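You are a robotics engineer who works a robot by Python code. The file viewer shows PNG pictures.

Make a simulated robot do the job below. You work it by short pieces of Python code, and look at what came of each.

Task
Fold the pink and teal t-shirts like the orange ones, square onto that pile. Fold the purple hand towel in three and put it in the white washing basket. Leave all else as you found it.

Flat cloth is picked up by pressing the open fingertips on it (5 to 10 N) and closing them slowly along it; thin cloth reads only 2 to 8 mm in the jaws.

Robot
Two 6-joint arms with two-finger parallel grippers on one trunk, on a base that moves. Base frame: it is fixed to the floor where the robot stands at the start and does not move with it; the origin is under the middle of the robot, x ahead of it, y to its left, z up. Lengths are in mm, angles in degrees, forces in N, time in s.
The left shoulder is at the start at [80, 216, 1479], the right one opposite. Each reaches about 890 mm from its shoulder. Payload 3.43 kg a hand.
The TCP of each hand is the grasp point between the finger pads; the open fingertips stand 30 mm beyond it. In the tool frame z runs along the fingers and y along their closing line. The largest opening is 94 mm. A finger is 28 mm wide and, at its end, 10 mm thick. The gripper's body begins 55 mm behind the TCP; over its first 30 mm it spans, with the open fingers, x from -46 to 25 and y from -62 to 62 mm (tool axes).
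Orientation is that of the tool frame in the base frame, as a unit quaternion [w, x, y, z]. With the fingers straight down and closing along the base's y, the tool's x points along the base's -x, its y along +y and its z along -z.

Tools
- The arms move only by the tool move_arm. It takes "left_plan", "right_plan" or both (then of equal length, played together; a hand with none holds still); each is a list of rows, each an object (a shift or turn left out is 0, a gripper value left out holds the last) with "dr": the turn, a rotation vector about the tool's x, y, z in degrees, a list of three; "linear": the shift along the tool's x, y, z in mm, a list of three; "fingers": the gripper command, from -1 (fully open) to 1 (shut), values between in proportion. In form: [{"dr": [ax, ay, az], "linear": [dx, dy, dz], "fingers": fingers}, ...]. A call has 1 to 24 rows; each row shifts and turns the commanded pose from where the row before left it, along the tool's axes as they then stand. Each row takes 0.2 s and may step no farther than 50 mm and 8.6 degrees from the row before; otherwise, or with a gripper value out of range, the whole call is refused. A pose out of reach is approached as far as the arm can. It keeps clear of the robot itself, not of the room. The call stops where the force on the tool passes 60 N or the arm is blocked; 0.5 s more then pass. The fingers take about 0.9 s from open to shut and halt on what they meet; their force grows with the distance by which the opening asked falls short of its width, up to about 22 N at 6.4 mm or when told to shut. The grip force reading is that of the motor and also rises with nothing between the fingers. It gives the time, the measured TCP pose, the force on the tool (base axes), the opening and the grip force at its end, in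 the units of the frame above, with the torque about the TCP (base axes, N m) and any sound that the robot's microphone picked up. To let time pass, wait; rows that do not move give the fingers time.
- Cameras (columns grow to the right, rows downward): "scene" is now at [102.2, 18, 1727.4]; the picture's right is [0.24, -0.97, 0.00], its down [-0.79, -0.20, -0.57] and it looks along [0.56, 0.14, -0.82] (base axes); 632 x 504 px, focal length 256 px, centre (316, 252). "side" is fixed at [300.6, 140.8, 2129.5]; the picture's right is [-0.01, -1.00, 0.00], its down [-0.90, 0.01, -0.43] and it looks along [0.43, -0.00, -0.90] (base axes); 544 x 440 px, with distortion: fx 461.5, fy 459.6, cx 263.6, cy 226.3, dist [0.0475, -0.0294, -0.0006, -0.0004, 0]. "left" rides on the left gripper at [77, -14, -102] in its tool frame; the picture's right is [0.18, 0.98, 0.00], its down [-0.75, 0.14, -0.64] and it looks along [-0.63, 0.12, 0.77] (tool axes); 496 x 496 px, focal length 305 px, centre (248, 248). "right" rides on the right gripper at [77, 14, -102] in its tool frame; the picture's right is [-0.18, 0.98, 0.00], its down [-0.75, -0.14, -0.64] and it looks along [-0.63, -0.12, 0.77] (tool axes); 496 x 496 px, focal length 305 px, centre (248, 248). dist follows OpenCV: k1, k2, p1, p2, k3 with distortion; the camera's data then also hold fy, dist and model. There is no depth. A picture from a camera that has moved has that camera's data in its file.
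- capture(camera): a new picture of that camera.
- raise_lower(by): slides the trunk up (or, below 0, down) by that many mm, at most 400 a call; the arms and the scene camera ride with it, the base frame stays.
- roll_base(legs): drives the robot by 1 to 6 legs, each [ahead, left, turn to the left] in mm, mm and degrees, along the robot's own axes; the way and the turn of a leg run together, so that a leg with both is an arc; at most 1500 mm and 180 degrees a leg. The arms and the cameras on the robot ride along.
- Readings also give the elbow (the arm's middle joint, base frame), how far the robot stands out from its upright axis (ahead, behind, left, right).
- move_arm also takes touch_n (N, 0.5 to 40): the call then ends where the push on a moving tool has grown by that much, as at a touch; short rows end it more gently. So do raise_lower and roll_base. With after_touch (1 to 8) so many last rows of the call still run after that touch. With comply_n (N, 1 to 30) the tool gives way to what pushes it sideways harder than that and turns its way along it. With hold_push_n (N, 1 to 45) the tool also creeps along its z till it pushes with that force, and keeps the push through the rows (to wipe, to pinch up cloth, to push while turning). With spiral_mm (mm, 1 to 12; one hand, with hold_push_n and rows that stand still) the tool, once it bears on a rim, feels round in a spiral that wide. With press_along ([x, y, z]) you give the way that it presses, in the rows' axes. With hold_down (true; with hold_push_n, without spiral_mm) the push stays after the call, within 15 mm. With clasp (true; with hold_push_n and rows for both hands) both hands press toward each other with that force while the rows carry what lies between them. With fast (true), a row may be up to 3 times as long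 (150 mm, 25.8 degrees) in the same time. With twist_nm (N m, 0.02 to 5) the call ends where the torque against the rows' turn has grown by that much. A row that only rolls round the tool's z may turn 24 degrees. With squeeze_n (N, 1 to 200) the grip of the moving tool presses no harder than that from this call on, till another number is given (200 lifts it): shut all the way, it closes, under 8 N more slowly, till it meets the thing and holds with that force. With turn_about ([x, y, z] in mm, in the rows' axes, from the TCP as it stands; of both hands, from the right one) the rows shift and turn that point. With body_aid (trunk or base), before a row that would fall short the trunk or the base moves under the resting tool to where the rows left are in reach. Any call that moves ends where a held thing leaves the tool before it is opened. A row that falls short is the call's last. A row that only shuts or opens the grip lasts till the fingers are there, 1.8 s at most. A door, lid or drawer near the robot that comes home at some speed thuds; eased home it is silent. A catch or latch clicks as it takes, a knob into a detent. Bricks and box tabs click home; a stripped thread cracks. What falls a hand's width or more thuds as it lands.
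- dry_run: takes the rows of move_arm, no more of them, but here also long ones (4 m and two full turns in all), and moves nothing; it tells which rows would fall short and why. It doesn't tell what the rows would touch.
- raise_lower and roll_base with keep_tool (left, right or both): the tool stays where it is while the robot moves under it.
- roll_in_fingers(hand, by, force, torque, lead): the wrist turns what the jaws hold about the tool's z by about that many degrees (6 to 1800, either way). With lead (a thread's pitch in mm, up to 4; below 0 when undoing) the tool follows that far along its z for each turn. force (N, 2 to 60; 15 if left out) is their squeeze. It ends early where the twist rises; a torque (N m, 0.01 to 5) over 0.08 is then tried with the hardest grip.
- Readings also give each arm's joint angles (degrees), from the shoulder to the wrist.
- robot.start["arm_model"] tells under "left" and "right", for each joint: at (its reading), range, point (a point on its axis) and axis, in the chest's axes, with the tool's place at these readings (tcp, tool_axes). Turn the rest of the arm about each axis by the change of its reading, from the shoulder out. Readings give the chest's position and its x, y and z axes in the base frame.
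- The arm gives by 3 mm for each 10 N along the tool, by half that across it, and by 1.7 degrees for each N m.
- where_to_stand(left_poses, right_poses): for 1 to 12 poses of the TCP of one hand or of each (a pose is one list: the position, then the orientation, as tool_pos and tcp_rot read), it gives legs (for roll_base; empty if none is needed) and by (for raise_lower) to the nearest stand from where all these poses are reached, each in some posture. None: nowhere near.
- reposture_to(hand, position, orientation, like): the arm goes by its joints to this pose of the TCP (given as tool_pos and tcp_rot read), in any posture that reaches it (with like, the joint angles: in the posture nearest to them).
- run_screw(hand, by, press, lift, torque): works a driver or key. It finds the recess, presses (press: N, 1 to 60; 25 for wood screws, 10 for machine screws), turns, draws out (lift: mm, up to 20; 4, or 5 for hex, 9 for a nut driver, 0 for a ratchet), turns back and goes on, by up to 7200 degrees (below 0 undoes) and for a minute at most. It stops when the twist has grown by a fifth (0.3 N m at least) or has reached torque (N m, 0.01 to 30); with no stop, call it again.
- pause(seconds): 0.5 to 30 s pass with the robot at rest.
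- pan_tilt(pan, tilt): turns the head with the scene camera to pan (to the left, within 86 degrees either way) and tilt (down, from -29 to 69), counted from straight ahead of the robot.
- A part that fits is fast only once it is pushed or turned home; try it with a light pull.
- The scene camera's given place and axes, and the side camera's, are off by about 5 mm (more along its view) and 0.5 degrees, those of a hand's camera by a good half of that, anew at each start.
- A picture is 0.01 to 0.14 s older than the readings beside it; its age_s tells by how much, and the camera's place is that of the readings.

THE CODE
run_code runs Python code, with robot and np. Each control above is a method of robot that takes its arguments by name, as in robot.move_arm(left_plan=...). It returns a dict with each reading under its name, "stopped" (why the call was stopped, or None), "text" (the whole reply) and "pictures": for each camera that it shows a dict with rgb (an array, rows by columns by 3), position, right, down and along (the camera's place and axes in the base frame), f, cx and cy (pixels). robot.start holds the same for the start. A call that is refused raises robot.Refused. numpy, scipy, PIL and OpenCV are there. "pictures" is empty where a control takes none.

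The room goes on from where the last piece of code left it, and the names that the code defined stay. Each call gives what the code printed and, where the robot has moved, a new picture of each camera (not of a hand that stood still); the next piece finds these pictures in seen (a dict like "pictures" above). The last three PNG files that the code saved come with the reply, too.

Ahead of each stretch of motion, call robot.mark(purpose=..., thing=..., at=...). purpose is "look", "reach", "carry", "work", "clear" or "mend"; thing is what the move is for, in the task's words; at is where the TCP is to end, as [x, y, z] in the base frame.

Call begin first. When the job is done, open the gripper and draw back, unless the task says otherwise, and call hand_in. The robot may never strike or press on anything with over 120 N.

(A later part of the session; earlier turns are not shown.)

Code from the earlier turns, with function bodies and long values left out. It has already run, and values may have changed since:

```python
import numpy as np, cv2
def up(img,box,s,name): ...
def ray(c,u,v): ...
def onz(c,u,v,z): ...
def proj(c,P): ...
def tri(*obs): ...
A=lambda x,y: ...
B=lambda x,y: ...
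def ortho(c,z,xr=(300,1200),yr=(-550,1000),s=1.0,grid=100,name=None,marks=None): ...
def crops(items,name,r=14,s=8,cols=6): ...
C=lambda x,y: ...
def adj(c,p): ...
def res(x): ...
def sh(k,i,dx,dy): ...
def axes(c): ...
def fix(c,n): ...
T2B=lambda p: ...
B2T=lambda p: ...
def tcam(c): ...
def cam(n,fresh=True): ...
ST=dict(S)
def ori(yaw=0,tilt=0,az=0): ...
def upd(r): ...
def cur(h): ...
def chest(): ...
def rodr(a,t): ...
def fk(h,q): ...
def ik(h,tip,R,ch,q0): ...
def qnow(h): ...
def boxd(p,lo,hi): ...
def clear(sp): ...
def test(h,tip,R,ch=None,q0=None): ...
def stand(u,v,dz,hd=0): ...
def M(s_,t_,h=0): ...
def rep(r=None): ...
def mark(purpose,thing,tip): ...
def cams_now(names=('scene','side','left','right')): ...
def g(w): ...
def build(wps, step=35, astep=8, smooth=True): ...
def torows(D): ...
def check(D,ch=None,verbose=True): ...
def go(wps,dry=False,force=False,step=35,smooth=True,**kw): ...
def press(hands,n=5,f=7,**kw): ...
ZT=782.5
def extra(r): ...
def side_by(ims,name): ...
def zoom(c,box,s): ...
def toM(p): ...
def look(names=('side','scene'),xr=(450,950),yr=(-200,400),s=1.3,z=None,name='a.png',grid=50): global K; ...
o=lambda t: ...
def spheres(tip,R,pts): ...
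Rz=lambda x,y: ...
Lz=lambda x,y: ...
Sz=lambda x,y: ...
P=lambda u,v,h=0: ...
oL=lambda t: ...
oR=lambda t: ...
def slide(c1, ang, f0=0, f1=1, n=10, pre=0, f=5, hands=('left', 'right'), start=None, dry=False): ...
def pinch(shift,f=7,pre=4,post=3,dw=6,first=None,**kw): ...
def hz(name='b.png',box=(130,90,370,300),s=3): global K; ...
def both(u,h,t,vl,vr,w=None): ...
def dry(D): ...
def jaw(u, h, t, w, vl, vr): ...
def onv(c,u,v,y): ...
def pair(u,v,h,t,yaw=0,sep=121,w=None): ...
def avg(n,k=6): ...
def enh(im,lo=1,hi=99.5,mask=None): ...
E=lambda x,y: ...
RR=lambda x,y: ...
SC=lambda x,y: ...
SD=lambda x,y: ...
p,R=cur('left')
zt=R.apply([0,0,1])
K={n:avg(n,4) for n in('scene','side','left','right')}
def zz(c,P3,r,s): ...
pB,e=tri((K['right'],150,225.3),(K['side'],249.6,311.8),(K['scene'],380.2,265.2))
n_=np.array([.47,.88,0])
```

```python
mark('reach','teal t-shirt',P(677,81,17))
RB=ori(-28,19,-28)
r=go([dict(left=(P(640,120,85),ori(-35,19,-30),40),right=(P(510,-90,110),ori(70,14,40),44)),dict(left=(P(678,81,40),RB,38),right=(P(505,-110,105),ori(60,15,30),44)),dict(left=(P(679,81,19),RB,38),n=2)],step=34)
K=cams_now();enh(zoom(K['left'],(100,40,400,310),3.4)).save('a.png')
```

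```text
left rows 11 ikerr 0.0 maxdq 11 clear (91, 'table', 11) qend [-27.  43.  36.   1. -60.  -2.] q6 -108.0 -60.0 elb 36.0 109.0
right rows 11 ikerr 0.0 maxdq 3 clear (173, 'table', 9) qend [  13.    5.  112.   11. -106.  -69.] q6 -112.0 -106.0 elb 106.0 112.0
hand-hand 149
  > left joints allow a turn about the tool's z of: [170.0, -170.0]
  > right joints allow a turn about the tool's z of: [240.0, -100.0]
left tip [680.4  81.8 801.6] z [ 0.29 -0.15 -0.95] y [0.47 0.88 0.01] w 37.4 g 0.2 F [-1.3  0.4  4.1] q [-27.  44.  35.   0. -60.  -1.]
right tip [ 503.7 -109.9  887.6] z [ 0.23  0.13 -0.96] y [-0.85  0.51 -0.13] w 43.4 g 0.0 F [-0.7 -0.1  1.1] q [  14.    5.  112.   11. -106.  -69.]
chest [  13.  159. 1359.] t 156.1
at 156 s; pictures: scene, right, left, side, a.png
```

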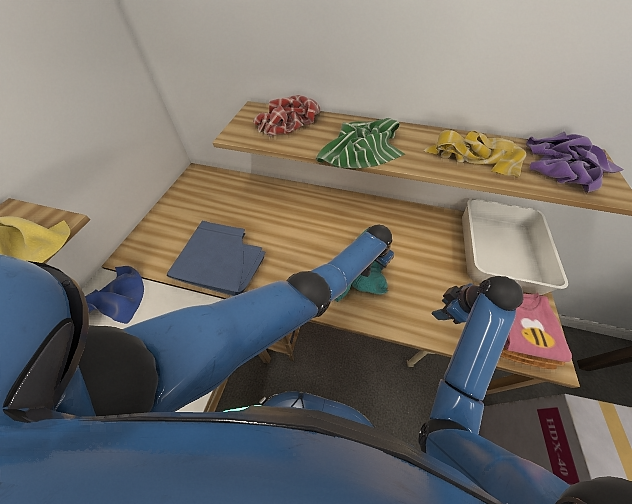

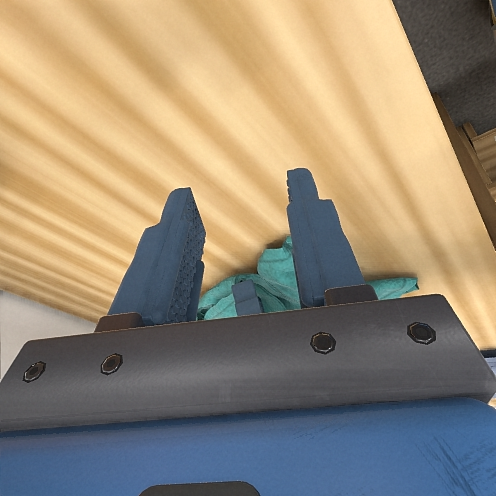

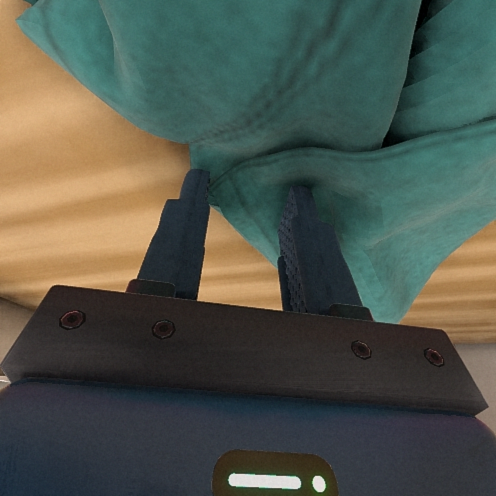

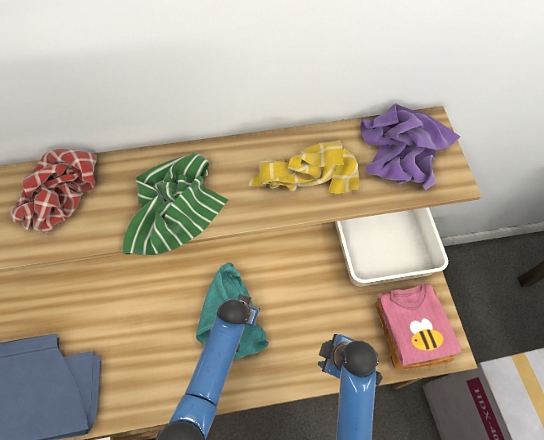

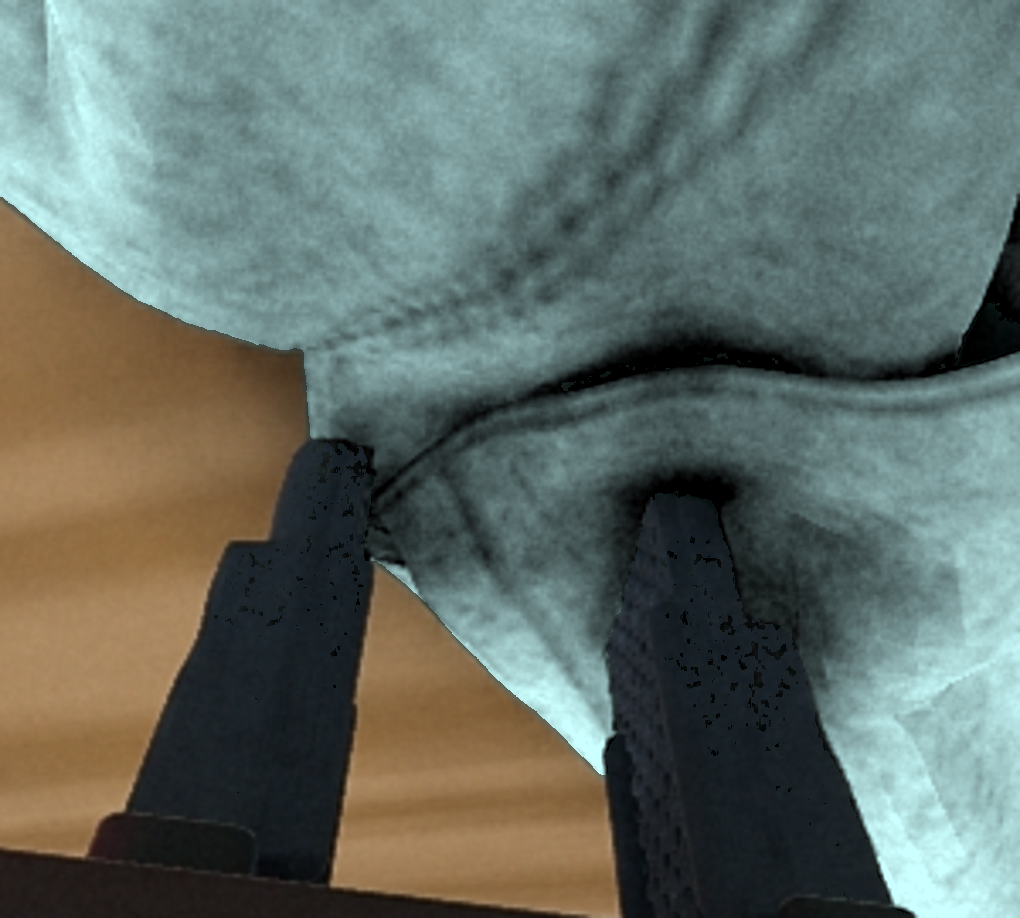

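```python
p,R=cur('left')
r=go([dict(left=(p+n_*4-[0,0,2],None,20),n=2),dict(left=(p+n_*8-[0,0,2],None,0),n=2),dict(left=(None,None,0),n=5)],smooth=False)
if ST['left_grip_width']>1.5:
    mark('work','teal t-shirt',P(740,290,40))
    r=go([dict(left=(P(688,105,60),RB)),dict(left=(P(705,160,120),ori(-28,22,-28)))],step=20)
look(xr=(440,880),yr=(-50,350),s=1.9,z=ZT+15)
```

```text
left rows 9 ikerr 0.0 maxdq 0 clear (89, 'table', 2) qend [-26.  44.  34.   0. -59.  -2.] q6 -60.0 -59.0 elb 34.0 35.0
hand-hand 172
  > left_mean force: [-2.52, 0.67, 0.3]
  > right_mean force: [-0.69, -0.2, 1.02]
  > left joints allow a turn about the tool's z of: [170.0, -170.0]
left tip [684.2  89.1 799.5] z [ 0.29 -0.15 -0.94] y [ 0.47  0.88 -0.  ] w 2.1 g 11.2 F [-3.8  1.3  0.1] q [-26.  44.  35.   1. -59.  -3.]
right tip [ 503.6 -109.9  887.5] z [ 0.22  0.14 -0.97] y [-0.85  0.51 -0.12] w 43.4 g 0.1 F [-0.7 -0.1  1. ] q [  14.    5.  112.   11. -106.  -69.]
chest [  13.  159. 1359.] t 158.6
left rows 8 ikerr 0.0 maxdq 6 clear (81, 'green', 8) qend [-18.  36.  66.   4. -81. -10.] q6 -81.0 -59.0 elb 34.0 66.0
hand-hand 180
  > left joints allow a turn about the tool's z of: [160.0, -180.0]
left tip [704.5 159.7 902.7] z [ 0.33 -0.17 -0.93] y [0.47 0.88 0.  ] w 2.1 g 11.8 F [-1.5  0.1 -0.1] q [-18.  36.  66.   4. -81. -10.]
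right tip [ 503.8 -109.7  887.7] z [ 0.23  0.13 -0.96] y [-0.85  0.51 -0.13] w 43.4 g 0.1 F [-0.8 -0.1  1.2] q [  14.    5.  112.   11. -106.  -69.]
chest [  13.  160. 1359.] t 160.7
at 161 s; pictures: scene, left, side, a.png
```

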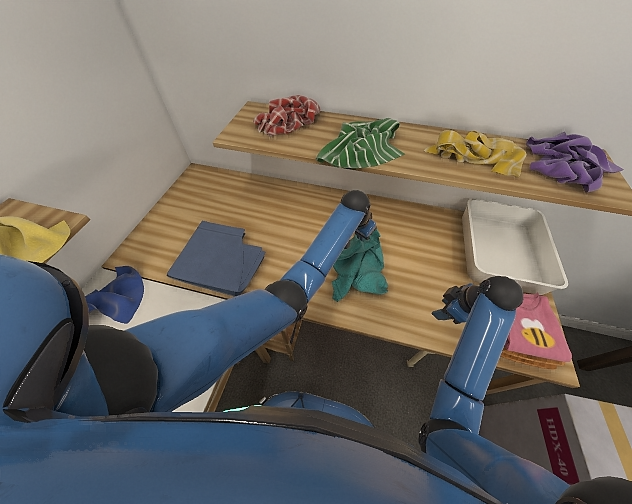

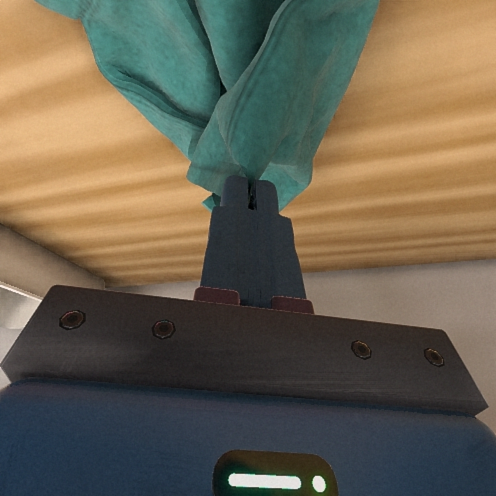

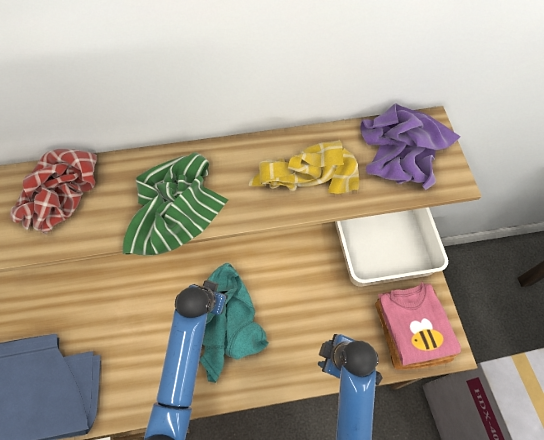

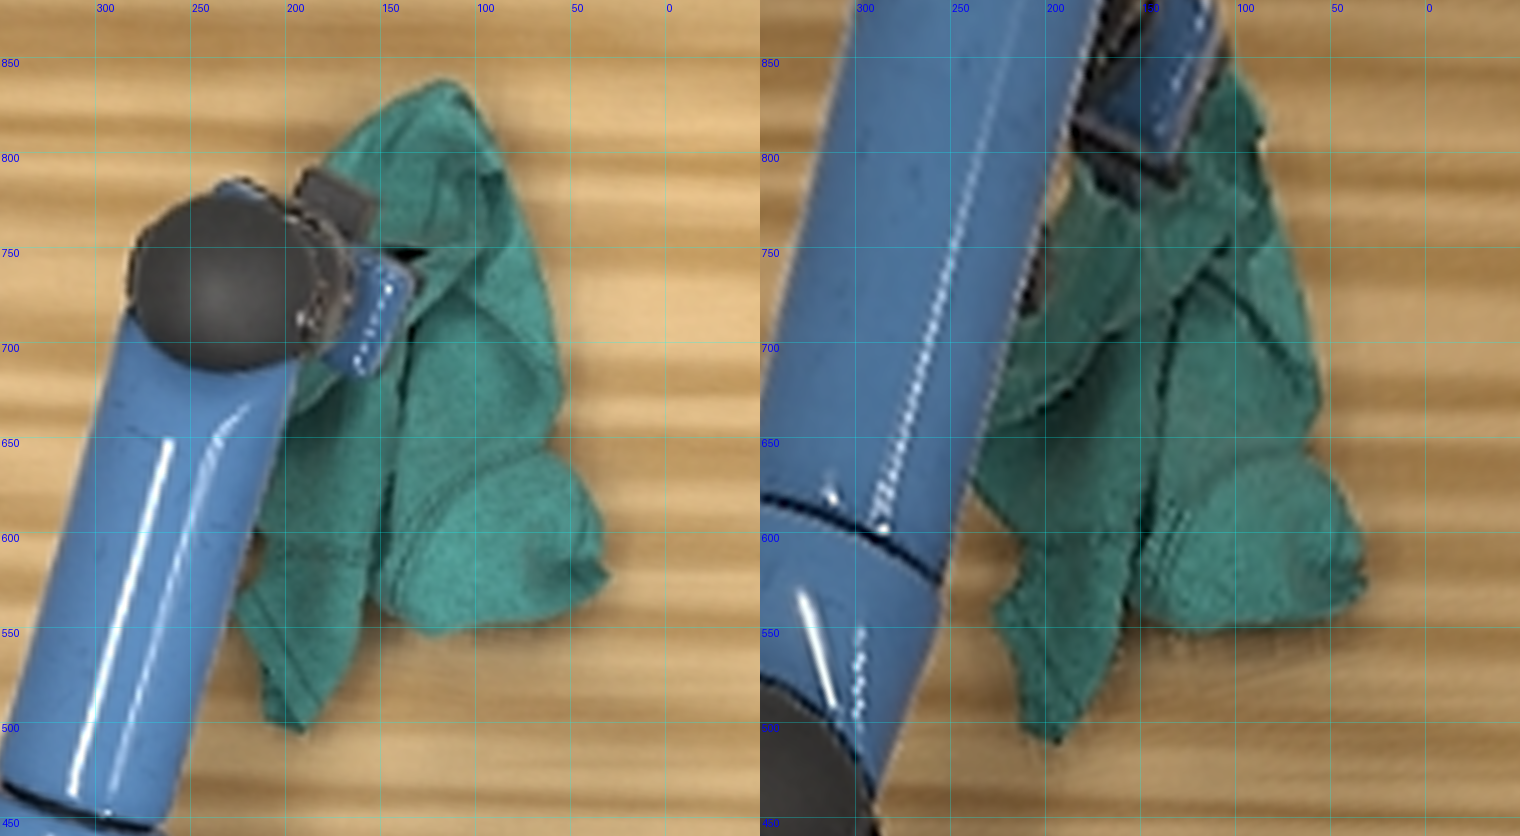

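```python
r=go([dict(left=(P(735,250,120),ori(-20,28,-20))),dict(left=(P(760,335,70),ori(-12,30,-12)))],step=22)
K={n:avg(n,3) for n in('scene','side','left','right')}
side_by([enh(ortho(K[n],ZT+15,xr=(470,880),yr=(-20,380),s=1.9,grid=50)) for n in('side','scene')],'a.png')
```

```text
left rows 10 ikerr 0.0 maxdq 4 clear (74, 'green', 6) qend [ -2.  34.  58.   6. -63. -12.] q6 -81.0 -63.0 elb 58.0 70.0
hand-hand 234
  > left joints allow a turn about the tool's z of: [160.0, -180.0]
left tip [759.3 335.2 852.6] z [ 0.49 -0.1  -0.87] y [0.2  0.98 0.01] w 2.1 g 11.5 F [0.1 0.7 0.9] q [ -2.  34.  58.   5. -63. -11.]
right tip [ 503.7 -109.8  887.7] z [ 0.23  0.13 -0.96] y [-0.85  0.51 -0.13] w 43.4 g 0.0 F [-0.2 -0.1  1.6] q [  14.    5.  112.   11. -106.  -69.]
chest [  13.  159. 1359.] t 163.9
at 164 s; pictures: scene, left, side, a.png
```

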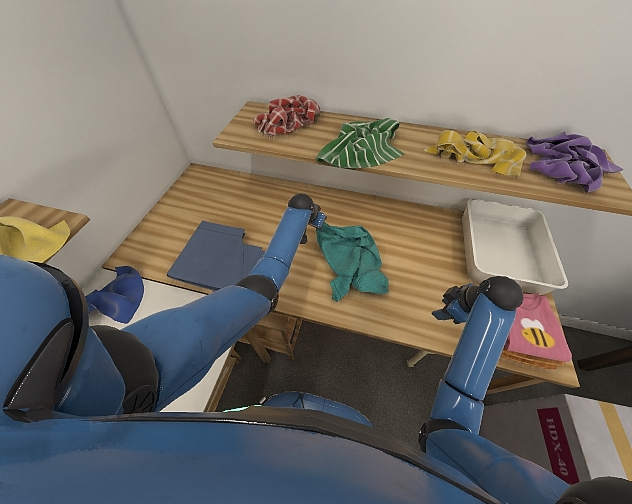

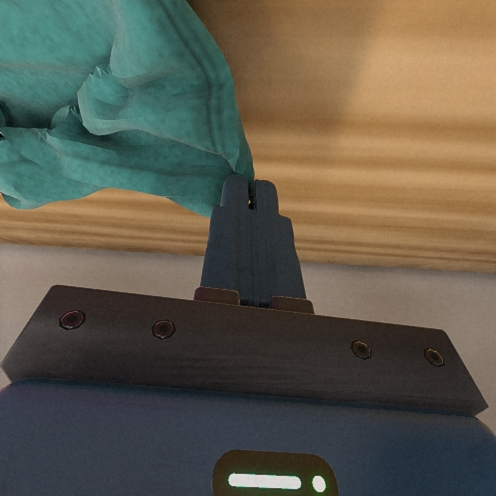

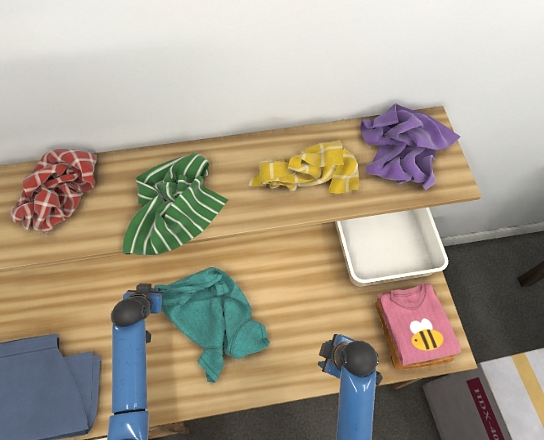

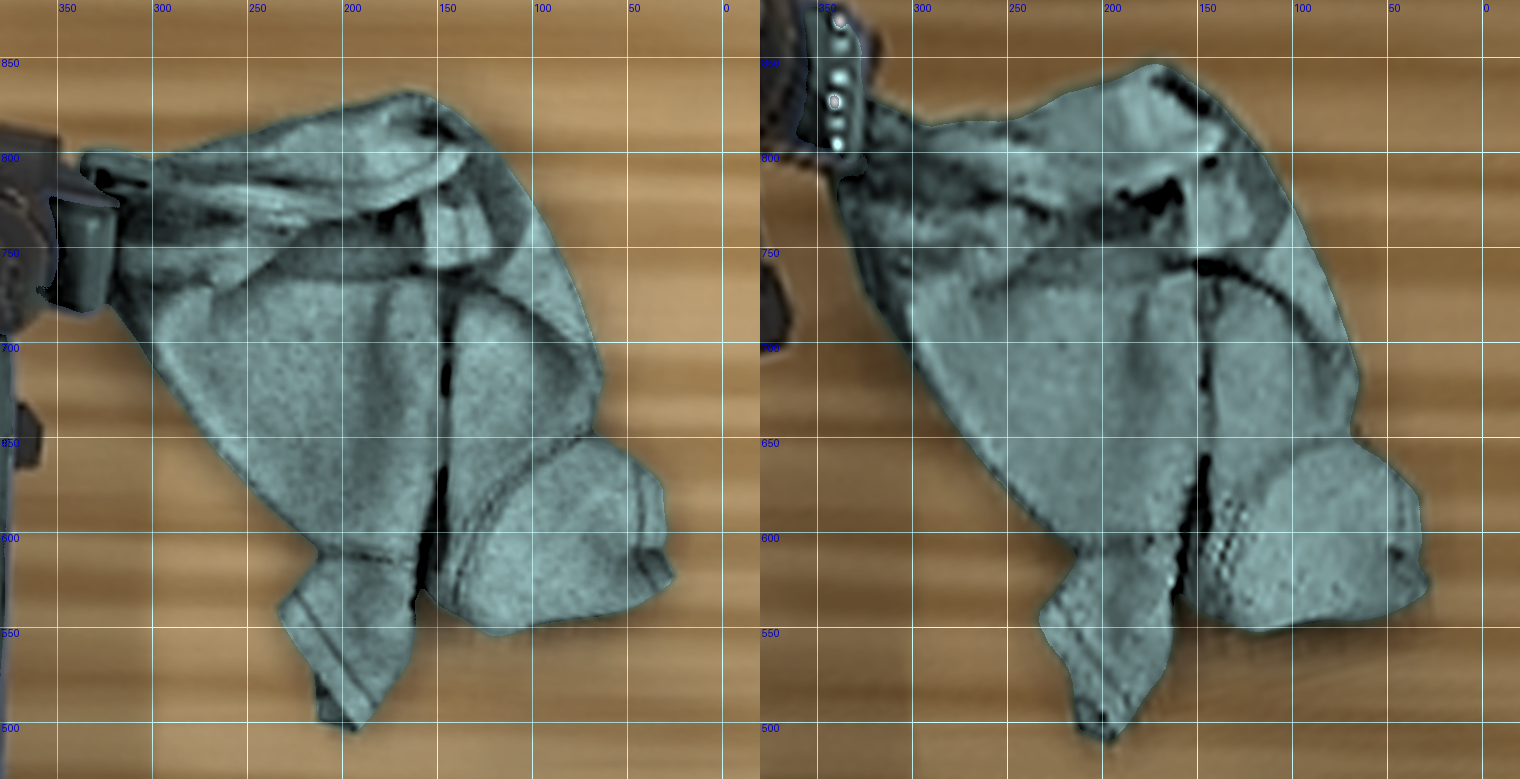

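```python
mark('reach','teal t-shirt',P(700,110,130))
r=go([dict(right=(P(600,0,140),ori(42,18,30),70)),dict(right=(P(670,105,125),ori(28,20,28),90))],step=38)
K={n:avg(n,3) for n in('scene','side','left','right')}
enh(zoom(K['right'],(110,40,400,330),3.4).rotate(180)).save('a.png')
enh(zoom(K['left'],(0,0,280,240),3.4).rotate(180)).save('b.png')
```

```text
right rows 8 ikerr 0.0 maxdq 9 clear (114, 'shelf', 8) qend [-14.  29.  80.   5. -90. -14.] q6 -106.0 -90.0 elb 80.0 112.0
hand-hand 127
  > right joints allow a turn about the tool's z of: [180.0, -150.0]
left tip [759.7 334.8 852.8] z [ 0.49 -0.1  -0.86] y [ 0.21  0.98 -0.  ] w 2.1 g 10.9 F [ 2.1  0.3 -0.6] q [ -2.  34.  58.   6. -63. -12.]
right tip [670.9 104.8 907. ] z [ 0.3   0.16 -0.94] y [-0.47  0.88 -0.  ] w 90.3 g 0.0 F [-0.4  0.4  1. ] q [-14.  29.  80.   5. -90. -13.]
chest [  13.  159. 1359.] t 166.2
at 166 s; pictures: scene, right, side, a.png, b.png
```

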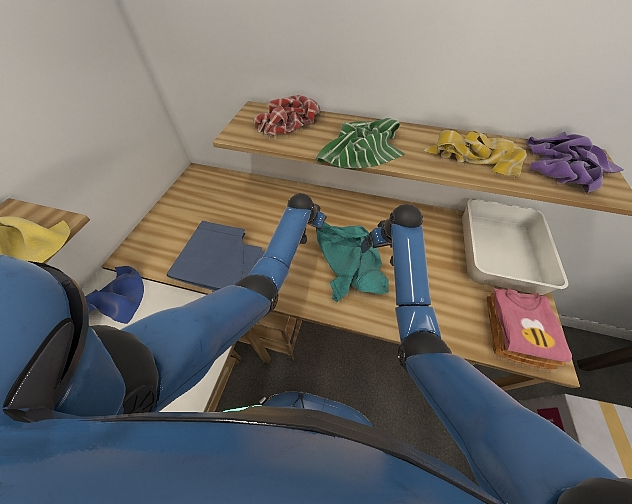

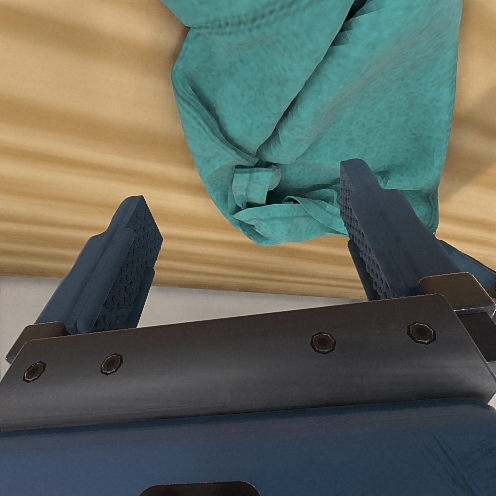

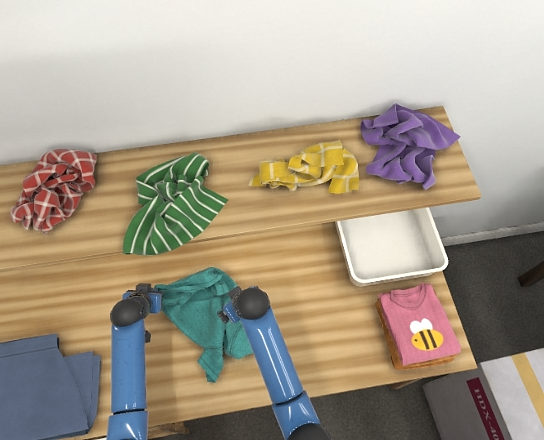

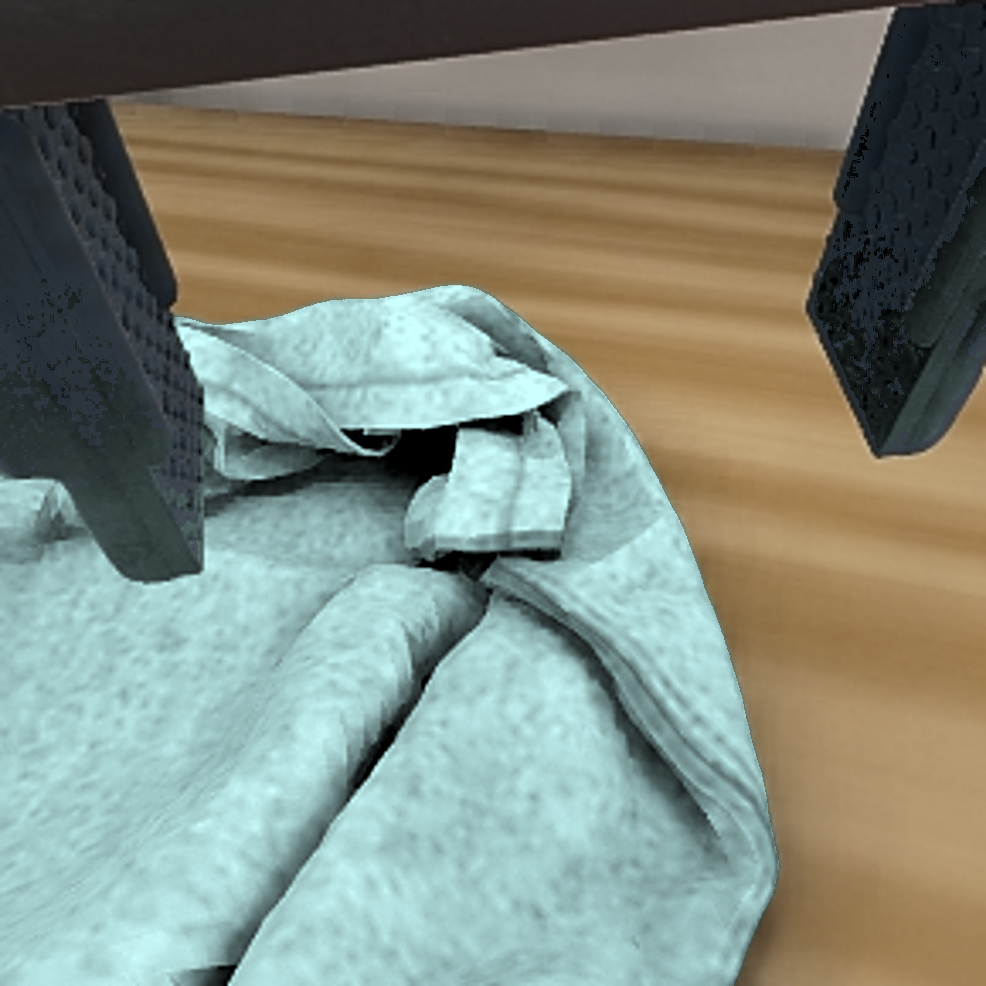

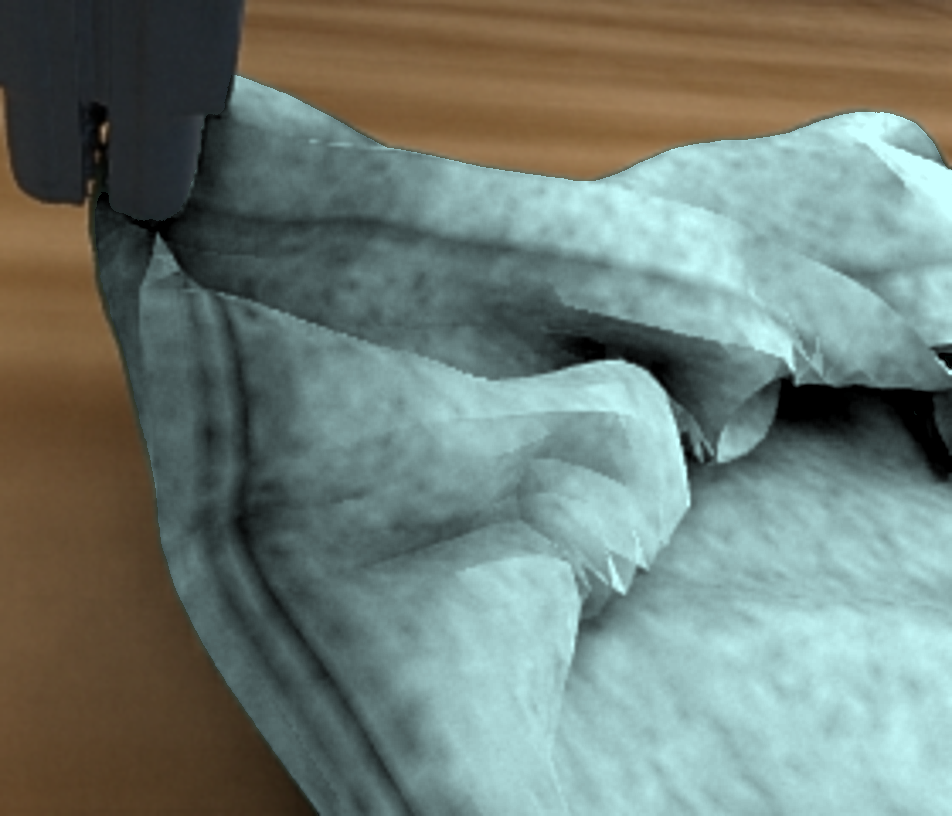

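```python
RR=lambda x,y:(K['right'],110+(986-x-.5)/3.4-.5,40+(986-y-.5)/3.4-.5)
So=lambda u,v:(K['side'],*proj(K['side'],P(u,v,15))[0])
Co=lambda u,v:(K['scene'],*proj(K['scene'],P(u,v,15))[0])
for n,o_ in dict(corner=(RR(562,545),So(746,121)),nl=(RR(432,548),So(739,156)),fl=(RR(458,430),So(775,159)),peak=(RR(572,388),So(803,135)),under=(RR(660,520),So(765,101))).items():
    p,e=tri(*o_);print(n,(p-[0,0,ZT]).round(),e)
for t in(20,25,30): print(test('right',P(752,130,18),ori(15,t,15)))
```

```text
corner [740. 121.  32.] [0.4, 0.4]
nl [735. 155.  27.] [0.3, 0.3]
fl [766. 158.  41.] [0.1, 0.1]
peak [794. 134.  39.] [0.5, 0.5]
under [761. 101.  25.] [0.1, 0.1]
(array([-16.,  52.,  20.,  -0., -51.,   1.]), np.float64(9.0), (90, 'table'))
(array([-16.,  48.,  25.,  -1., -48.,   1.]), np.float64(0.0), (82, 'table'))
(array([-16.,  41.,  36.,  -1., -47.,   1.]), np.float64(0.0), (70, 'table'))
at 166 s; pictures: none, as the robot has not moved
```

```python
mark('reach','teal t-shirt',P(752,137,31))
RA=ori(4,30,4)
r=go([dict(right=(P(735,134,70),ori(8,28,8),46)),dict(right=(P(753,137,32),RA,44),n=3)],step=26)
K=cams_now();enh(zoom(K['right'],(90,40,390,310),3.4)).save('a.png')
```

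```text
right rows 7 ikerr 0.0 maxdq 7 clear (84, 'table', 7) qend [-19.  41.  38. -10. -51.  19.] q6 -89.0 -51.0 elb 38.0 80.0
hand-hand 56
  > right joints allow a turn about the tool's z of: [150.0, -190.0]
left tip [759.7 335.  852.8] z [ 0.49 -0.1  -0.86] y [ 0.2   0.98 -0.  ] w 2.1 g 11.0 F [-0.7  0.9 -0.7] q [ -2.  34.  58.   6. -63. -12.]
right tip [752.5 136.8 814.1] z [ 0.5   0.04 -0.87] y [-0.07  1.   -0.  ] w 50.4 g 0.0 F [-0.4  0.1  0.5] q [-19.  41.  39. -10. -51.  19.]
chest [  13.  159. 1359.] t 168.1
at 168 s; pictures: scene, right, side, a.png
```

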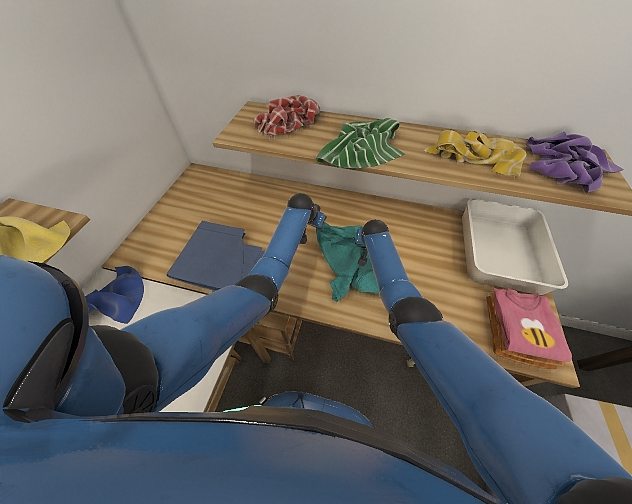

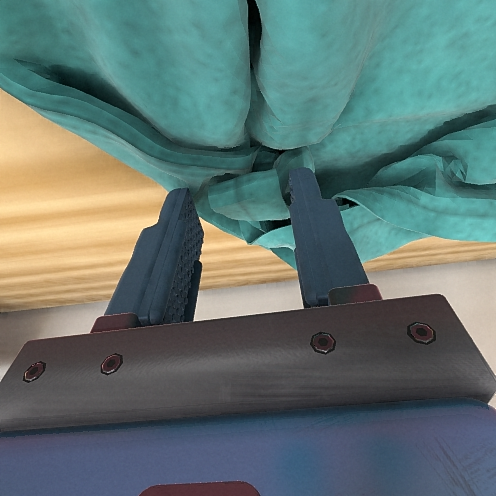

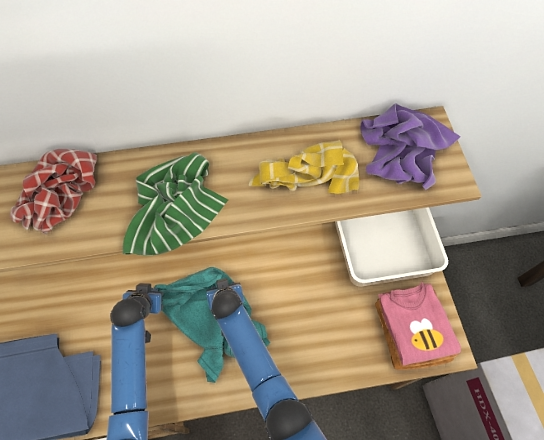

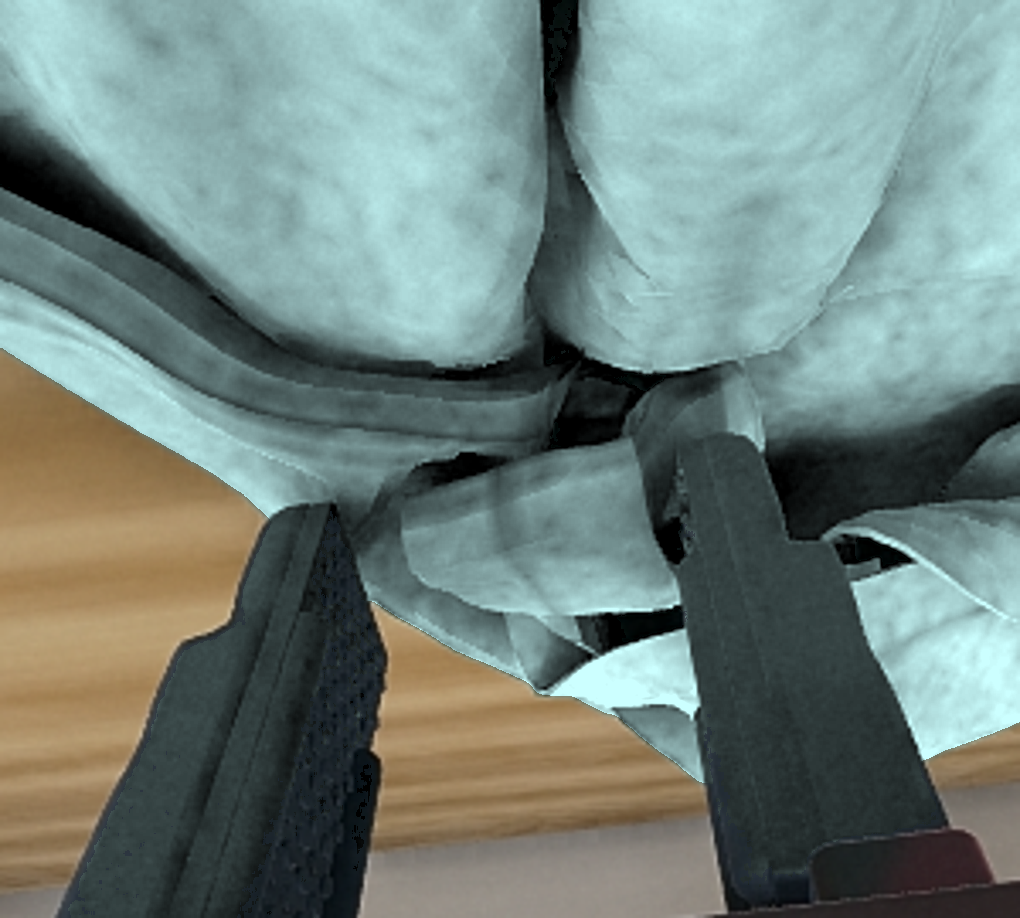

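```python
p,R=cur('right')
r=go([dict(right=(p+[0,2,-1],None,20),n=3),dict(right=(p+[0,3,-1],None,0),n=2),dict(right=(None,None,0),n=6)],smooth=False)
if ST['right_grip_width']>1.5:
    mark('work','teal t-shirt',P(560,40,420))
    r=go([dict(left=(P(745,315,95),ori(-12,32,-12)),right=(P(742,115,80),ori(4,32,4))),dict(left=(P(690,275,170),ori(-12,38,-12)),right=(P(690,55,170),ori(6,38,6)))],step=24)
K=cams_now()
side_by([enh(zoom(K['scene'],(280,170,430,320),5)),enh(zoom(K['side'],(140,240,310,410),4.4))],'a.png')
```

```text
right rows 11 ikerr 0.0 maxdq 0 clear (83, 'table', 2) qend [-19.  42.  37. -10. -50.  19.] q6 -51.0 -50.0 elb 37.0 39.0
hand-hand 56
  > left_mean force: [-1.09, 1.08, -0.22]
  > right_mean force: [-0.71, -1.28, 1.69]
  > right joints allow a turn about the tool's z of: [150.0, -190.0]
left tip [759.8 335.  852.8] z [ 0.49 -0.1  -0.86] y [ 0.21  0.98 -0.  ] w 2.1 g 11.2 F [-0.8  1.2 -0.1] q [ -2.  34.  58.   6. -63. -12.]
right tip [753.1 140.  813.3] z [ 0.5   0.03 -0.87] y [-0.07  1.   -0.  ] w 3.8 g 11.9 F [-1.  -1.2  1.7] q [-19.  42.  37. -10. -50.  19.]
chest [  13.  159. 1359.] t 172.2
left rows 9 ikerr 0.0 maxdq 5 clear (83, 'green', 0) qend [ -9.  20.  96.   2. -78.  -3.] q6 -78.0 -63.0 elb 58.0 96.0
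right rows 9 ikerr 0.0 maxdq 10 clear (84, 'table', 0) qend [-12.  20.  95.  -4. -78.   5.] q6 -78.0 -50.0 elb 37.0 95.0
hand-hand 54
  > left joints allow a turn about the tool's z of: [170.0, -170.0]
  > right joints allow a turn about the tool's z of: [160.0, -170.0]
left tip [689.8 274.7 952.6] z [ 0.6  -0.12 -0.79] y [0.2  0.98 0.  ] w 2.1 g 10.9 F [-1.7  1.8 -0.4] q [ -9.  20.  96.   2. -78.  -3.]
right tip [688.9  54.  953.1] z [ 0.61  0.06 -0.79] y [-0.1  1.   0. ] w 3.8 g 11.5 F [ 0.1 -0.3  0.5] q [-12.  20.  96.  -4. -78.   6.]
chest [  12.  159. 1359.] t 174.5
at 175 s; pictures: scene, right, left, side, a.png
```

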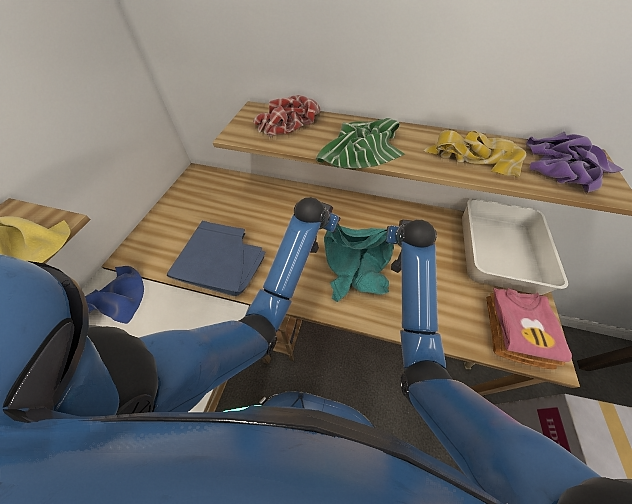

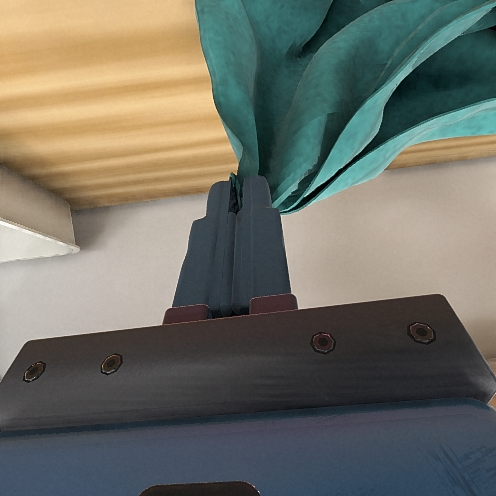

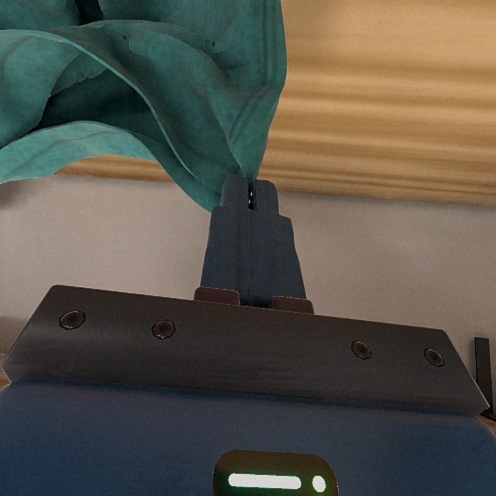

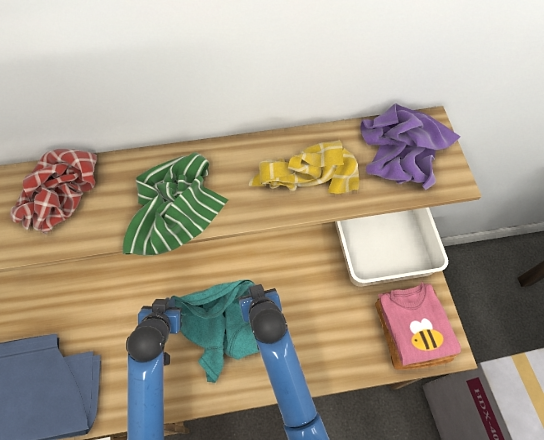

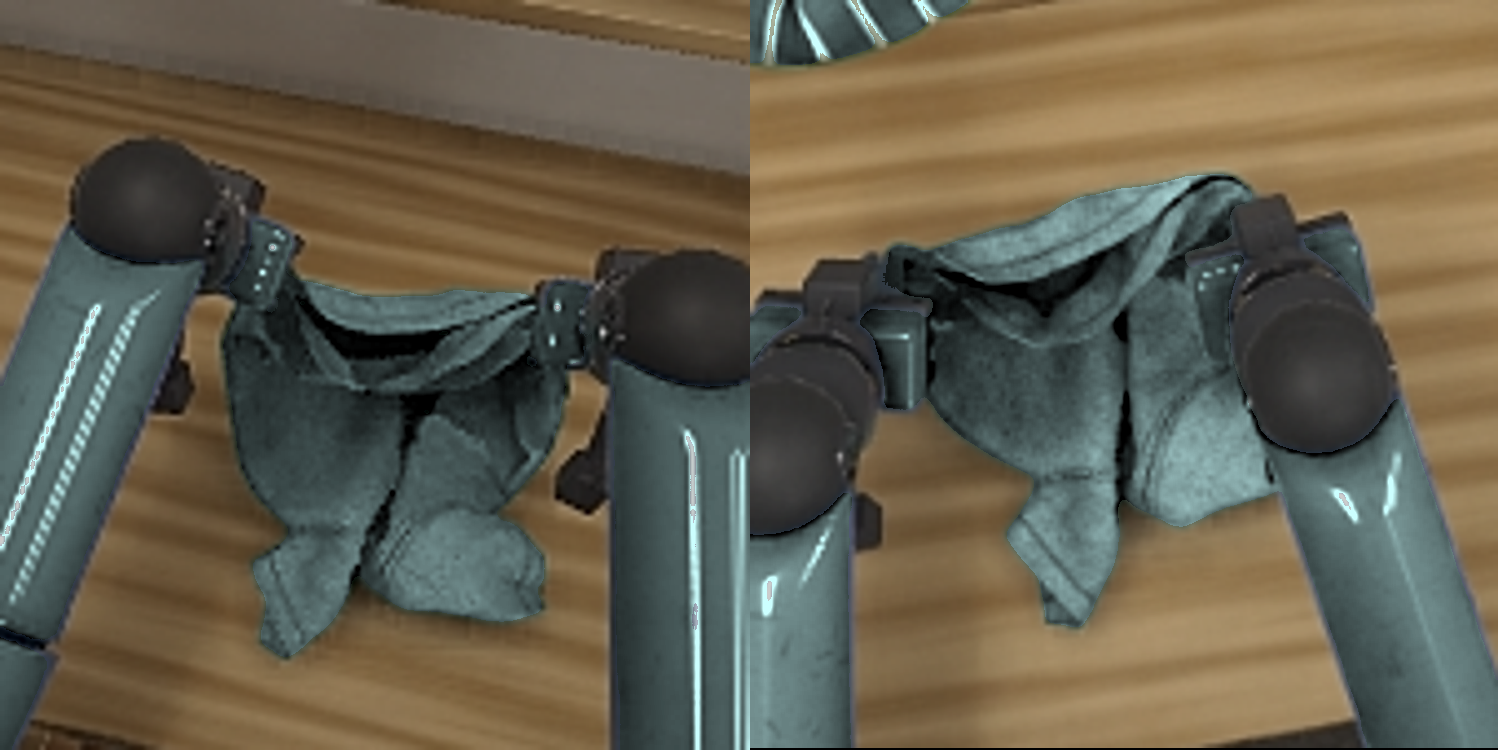

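```python
def hem(u,v,h,t,sep,yw=75,w=None): return dict(left=(P(u,v+sep/2,h),ori(-yw,t,0),w),right=(P(u,v-sep/2,h),ori(yw,t,0),w))
wp=[hem(630,160,300,50,236,45),hem(590,158,440,62,248,75)]
D=go(wp,dry=True,step=32);dry(D)
r=go(wp,step=32)
K=cams_now()
side_by([enh(zoom(K['scene'],(270,130,440,320),4.5)),enh(zoom(K['side'],(120,240,310,410),4))],'a.png')
```

```text
left rows 11 ikerr 0.0 maxdq 7 clear (104, 'green', 0) qend [ -18.   23.  140.  -16. -102.  -70.] q6 -102.0 -78.0 elb 95.0 140.0
right rows 11 ikerr 0.0 maxdq 7 clear (126, 'shelf', 0) qend [ -17.   23.  140.  -16. -102.  -70.] q6 -102.0 -78.0 elb 96.0 140.0
hand-hand 75
every row is in reach
left rows 11 ikerr 0.0 maxdq 7 clear (104, 'green', 0) qend [ -18.   23.  140.  -16. -102.  -70.] q6 -102.0 -78.0 elb 95.0 140.0
right rows 11 ikerr 0.0 maxdq 7 clear (126, 'shelf', 0) qend [ -17.   23.  140.  -16. -102.  -70.] q6 -102.0 -78.0 elb 96.0 140.0
hand-hand 75
  > left joints allow a turn about the tool's z of: [100.0, -240.0]
  > right joints allow a turn about the tool's z of: [240.0, -100.0]
left tip [ 590.5  282.9 1222.7] z [ 0.88  0.   -0.47] y [0.45 0.25 0.86] w 2.1 g 11.9 F [0.6 2.3 0.9] q [ -18.   23.  140.  -16. -101.  -70.]
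right tip [ 590.3   34.9 1222. ] z [ 0.88 -0.   -0.47] y [-0.45  0.26 -0.85] w 3.8 g 11.5 F [-0.2 -0.6  0.4] q [ -17.   23.  140.  -16. -102.  -70.]
chest [  13.  160. 1359.] t 178.1
at 179 s; pictures: scene, right, left, side, a.png
```

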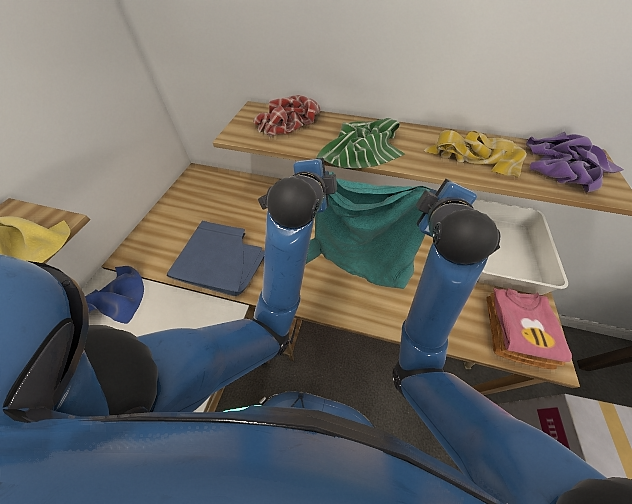

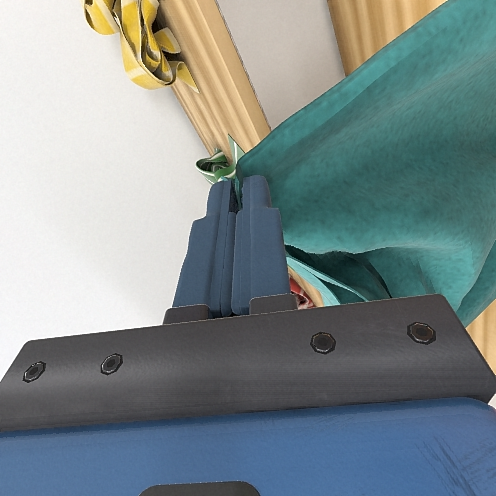

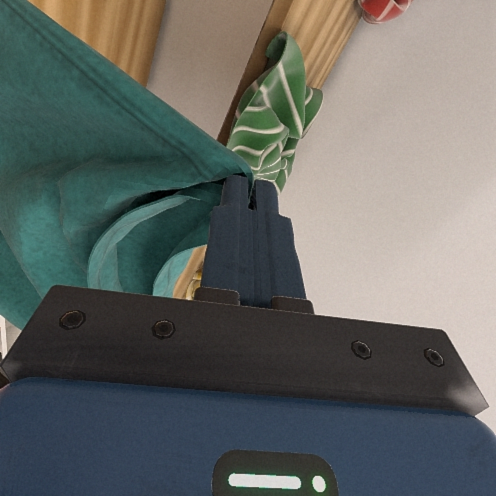

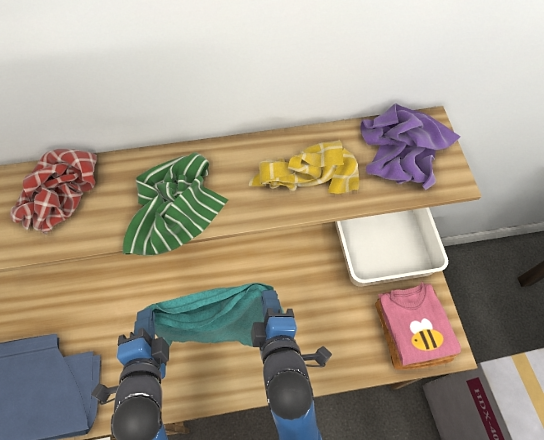

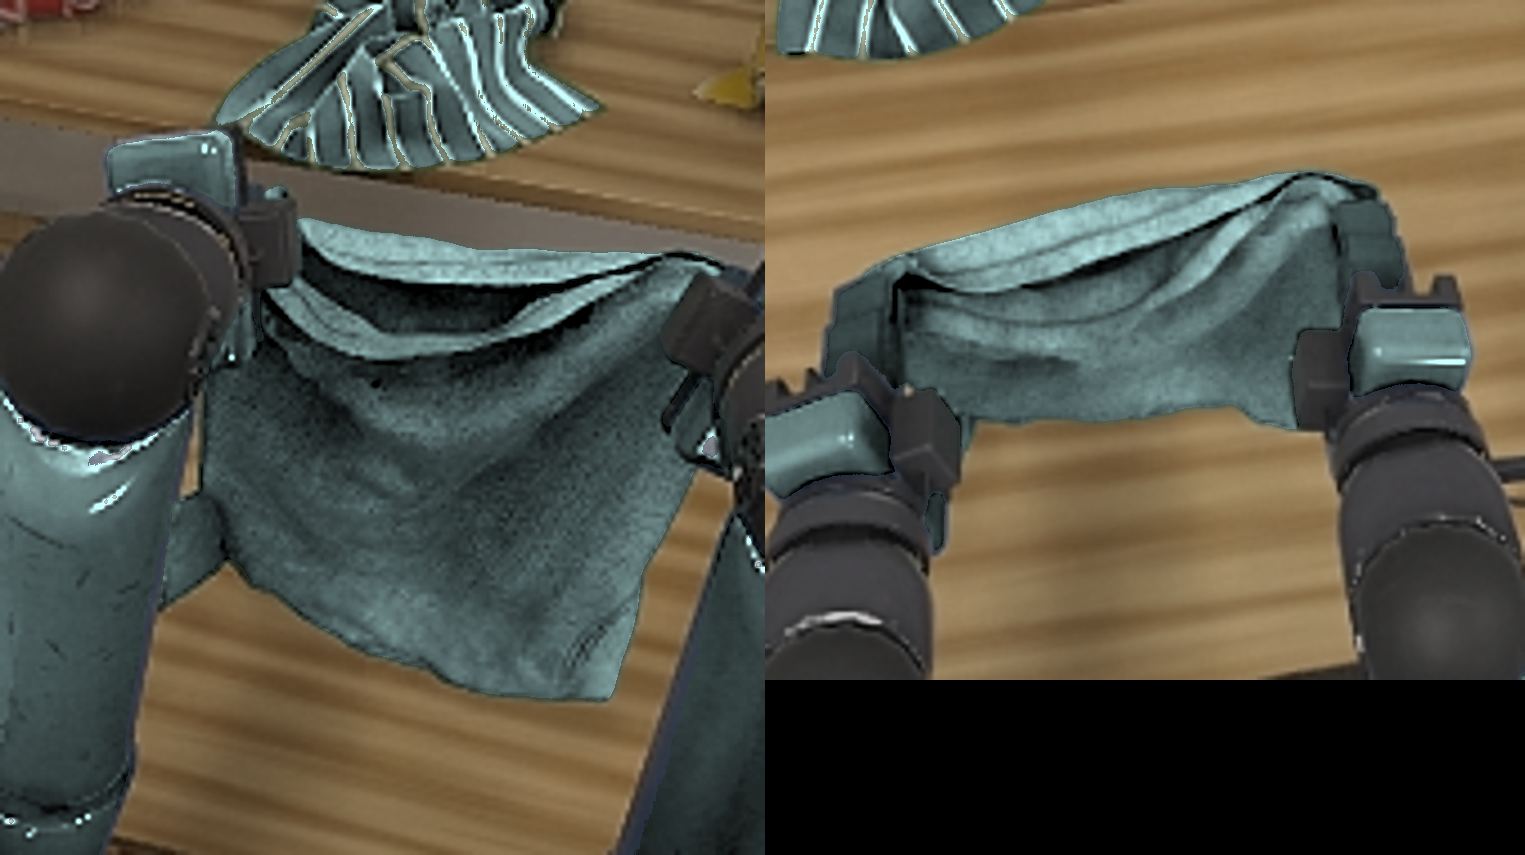

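```python
mark('work','teal t-shirt',P(780,290,25))
r=upd(robot.roll_base(legs=[[-150,0,0]]));extra(r)
r=go([hem(435,110,415,60,258,80)],step=20)
K=cams_now()
side_by([enh(zoom(K['scene'],(270,130,440,320),4.5)),enh(zoom(K['side'],(160,290,340,440),4.5))],'a.png')
```

```text
left rows 3 ikerr 0.0 maxdq 2 clear (361, 'table', 0) qend [-24.  22. 135. -21. -99. -70.] q6 -101.0 -99.0 elb 135.0 140.0
right rows 3 ikerr 0.0 maxdq 3 clear (360, 'table', 0) qend [  -7.   19.  140.   -6. -100.  -77.] q6 -101.0 -100.0 elb 140.0 140.0
hand-hand 135
  > left joints allow a turn about the tool's z of: [100.0, -240.0]
  > right joints allow a turn about the tool's z of: [250.0, -90.0]
left tip [ 439.8  238.4 1195.1] z [ 0.86 -0.   -0.5 ] y [0.49 0.18 0.85] w 2.1 g 11.0 F [-1.8  1.7  0.8] q [-24.  22. 135. -21. -98. -70.]
right tip [ 439.4  -19.6 1194.7] z [ 0.86 -0.   -0.5 ] y [-0.49  0.18 -0.85] w 3.8 g 11.5 F [-0.9 -0.6 -0.3] q [  -7.   19.  140.   -6. -100.  -77.]
chest [-144.  159. 1359.] t 181.2
at 182 s; pictures: scene, right, left, side, a.png
```

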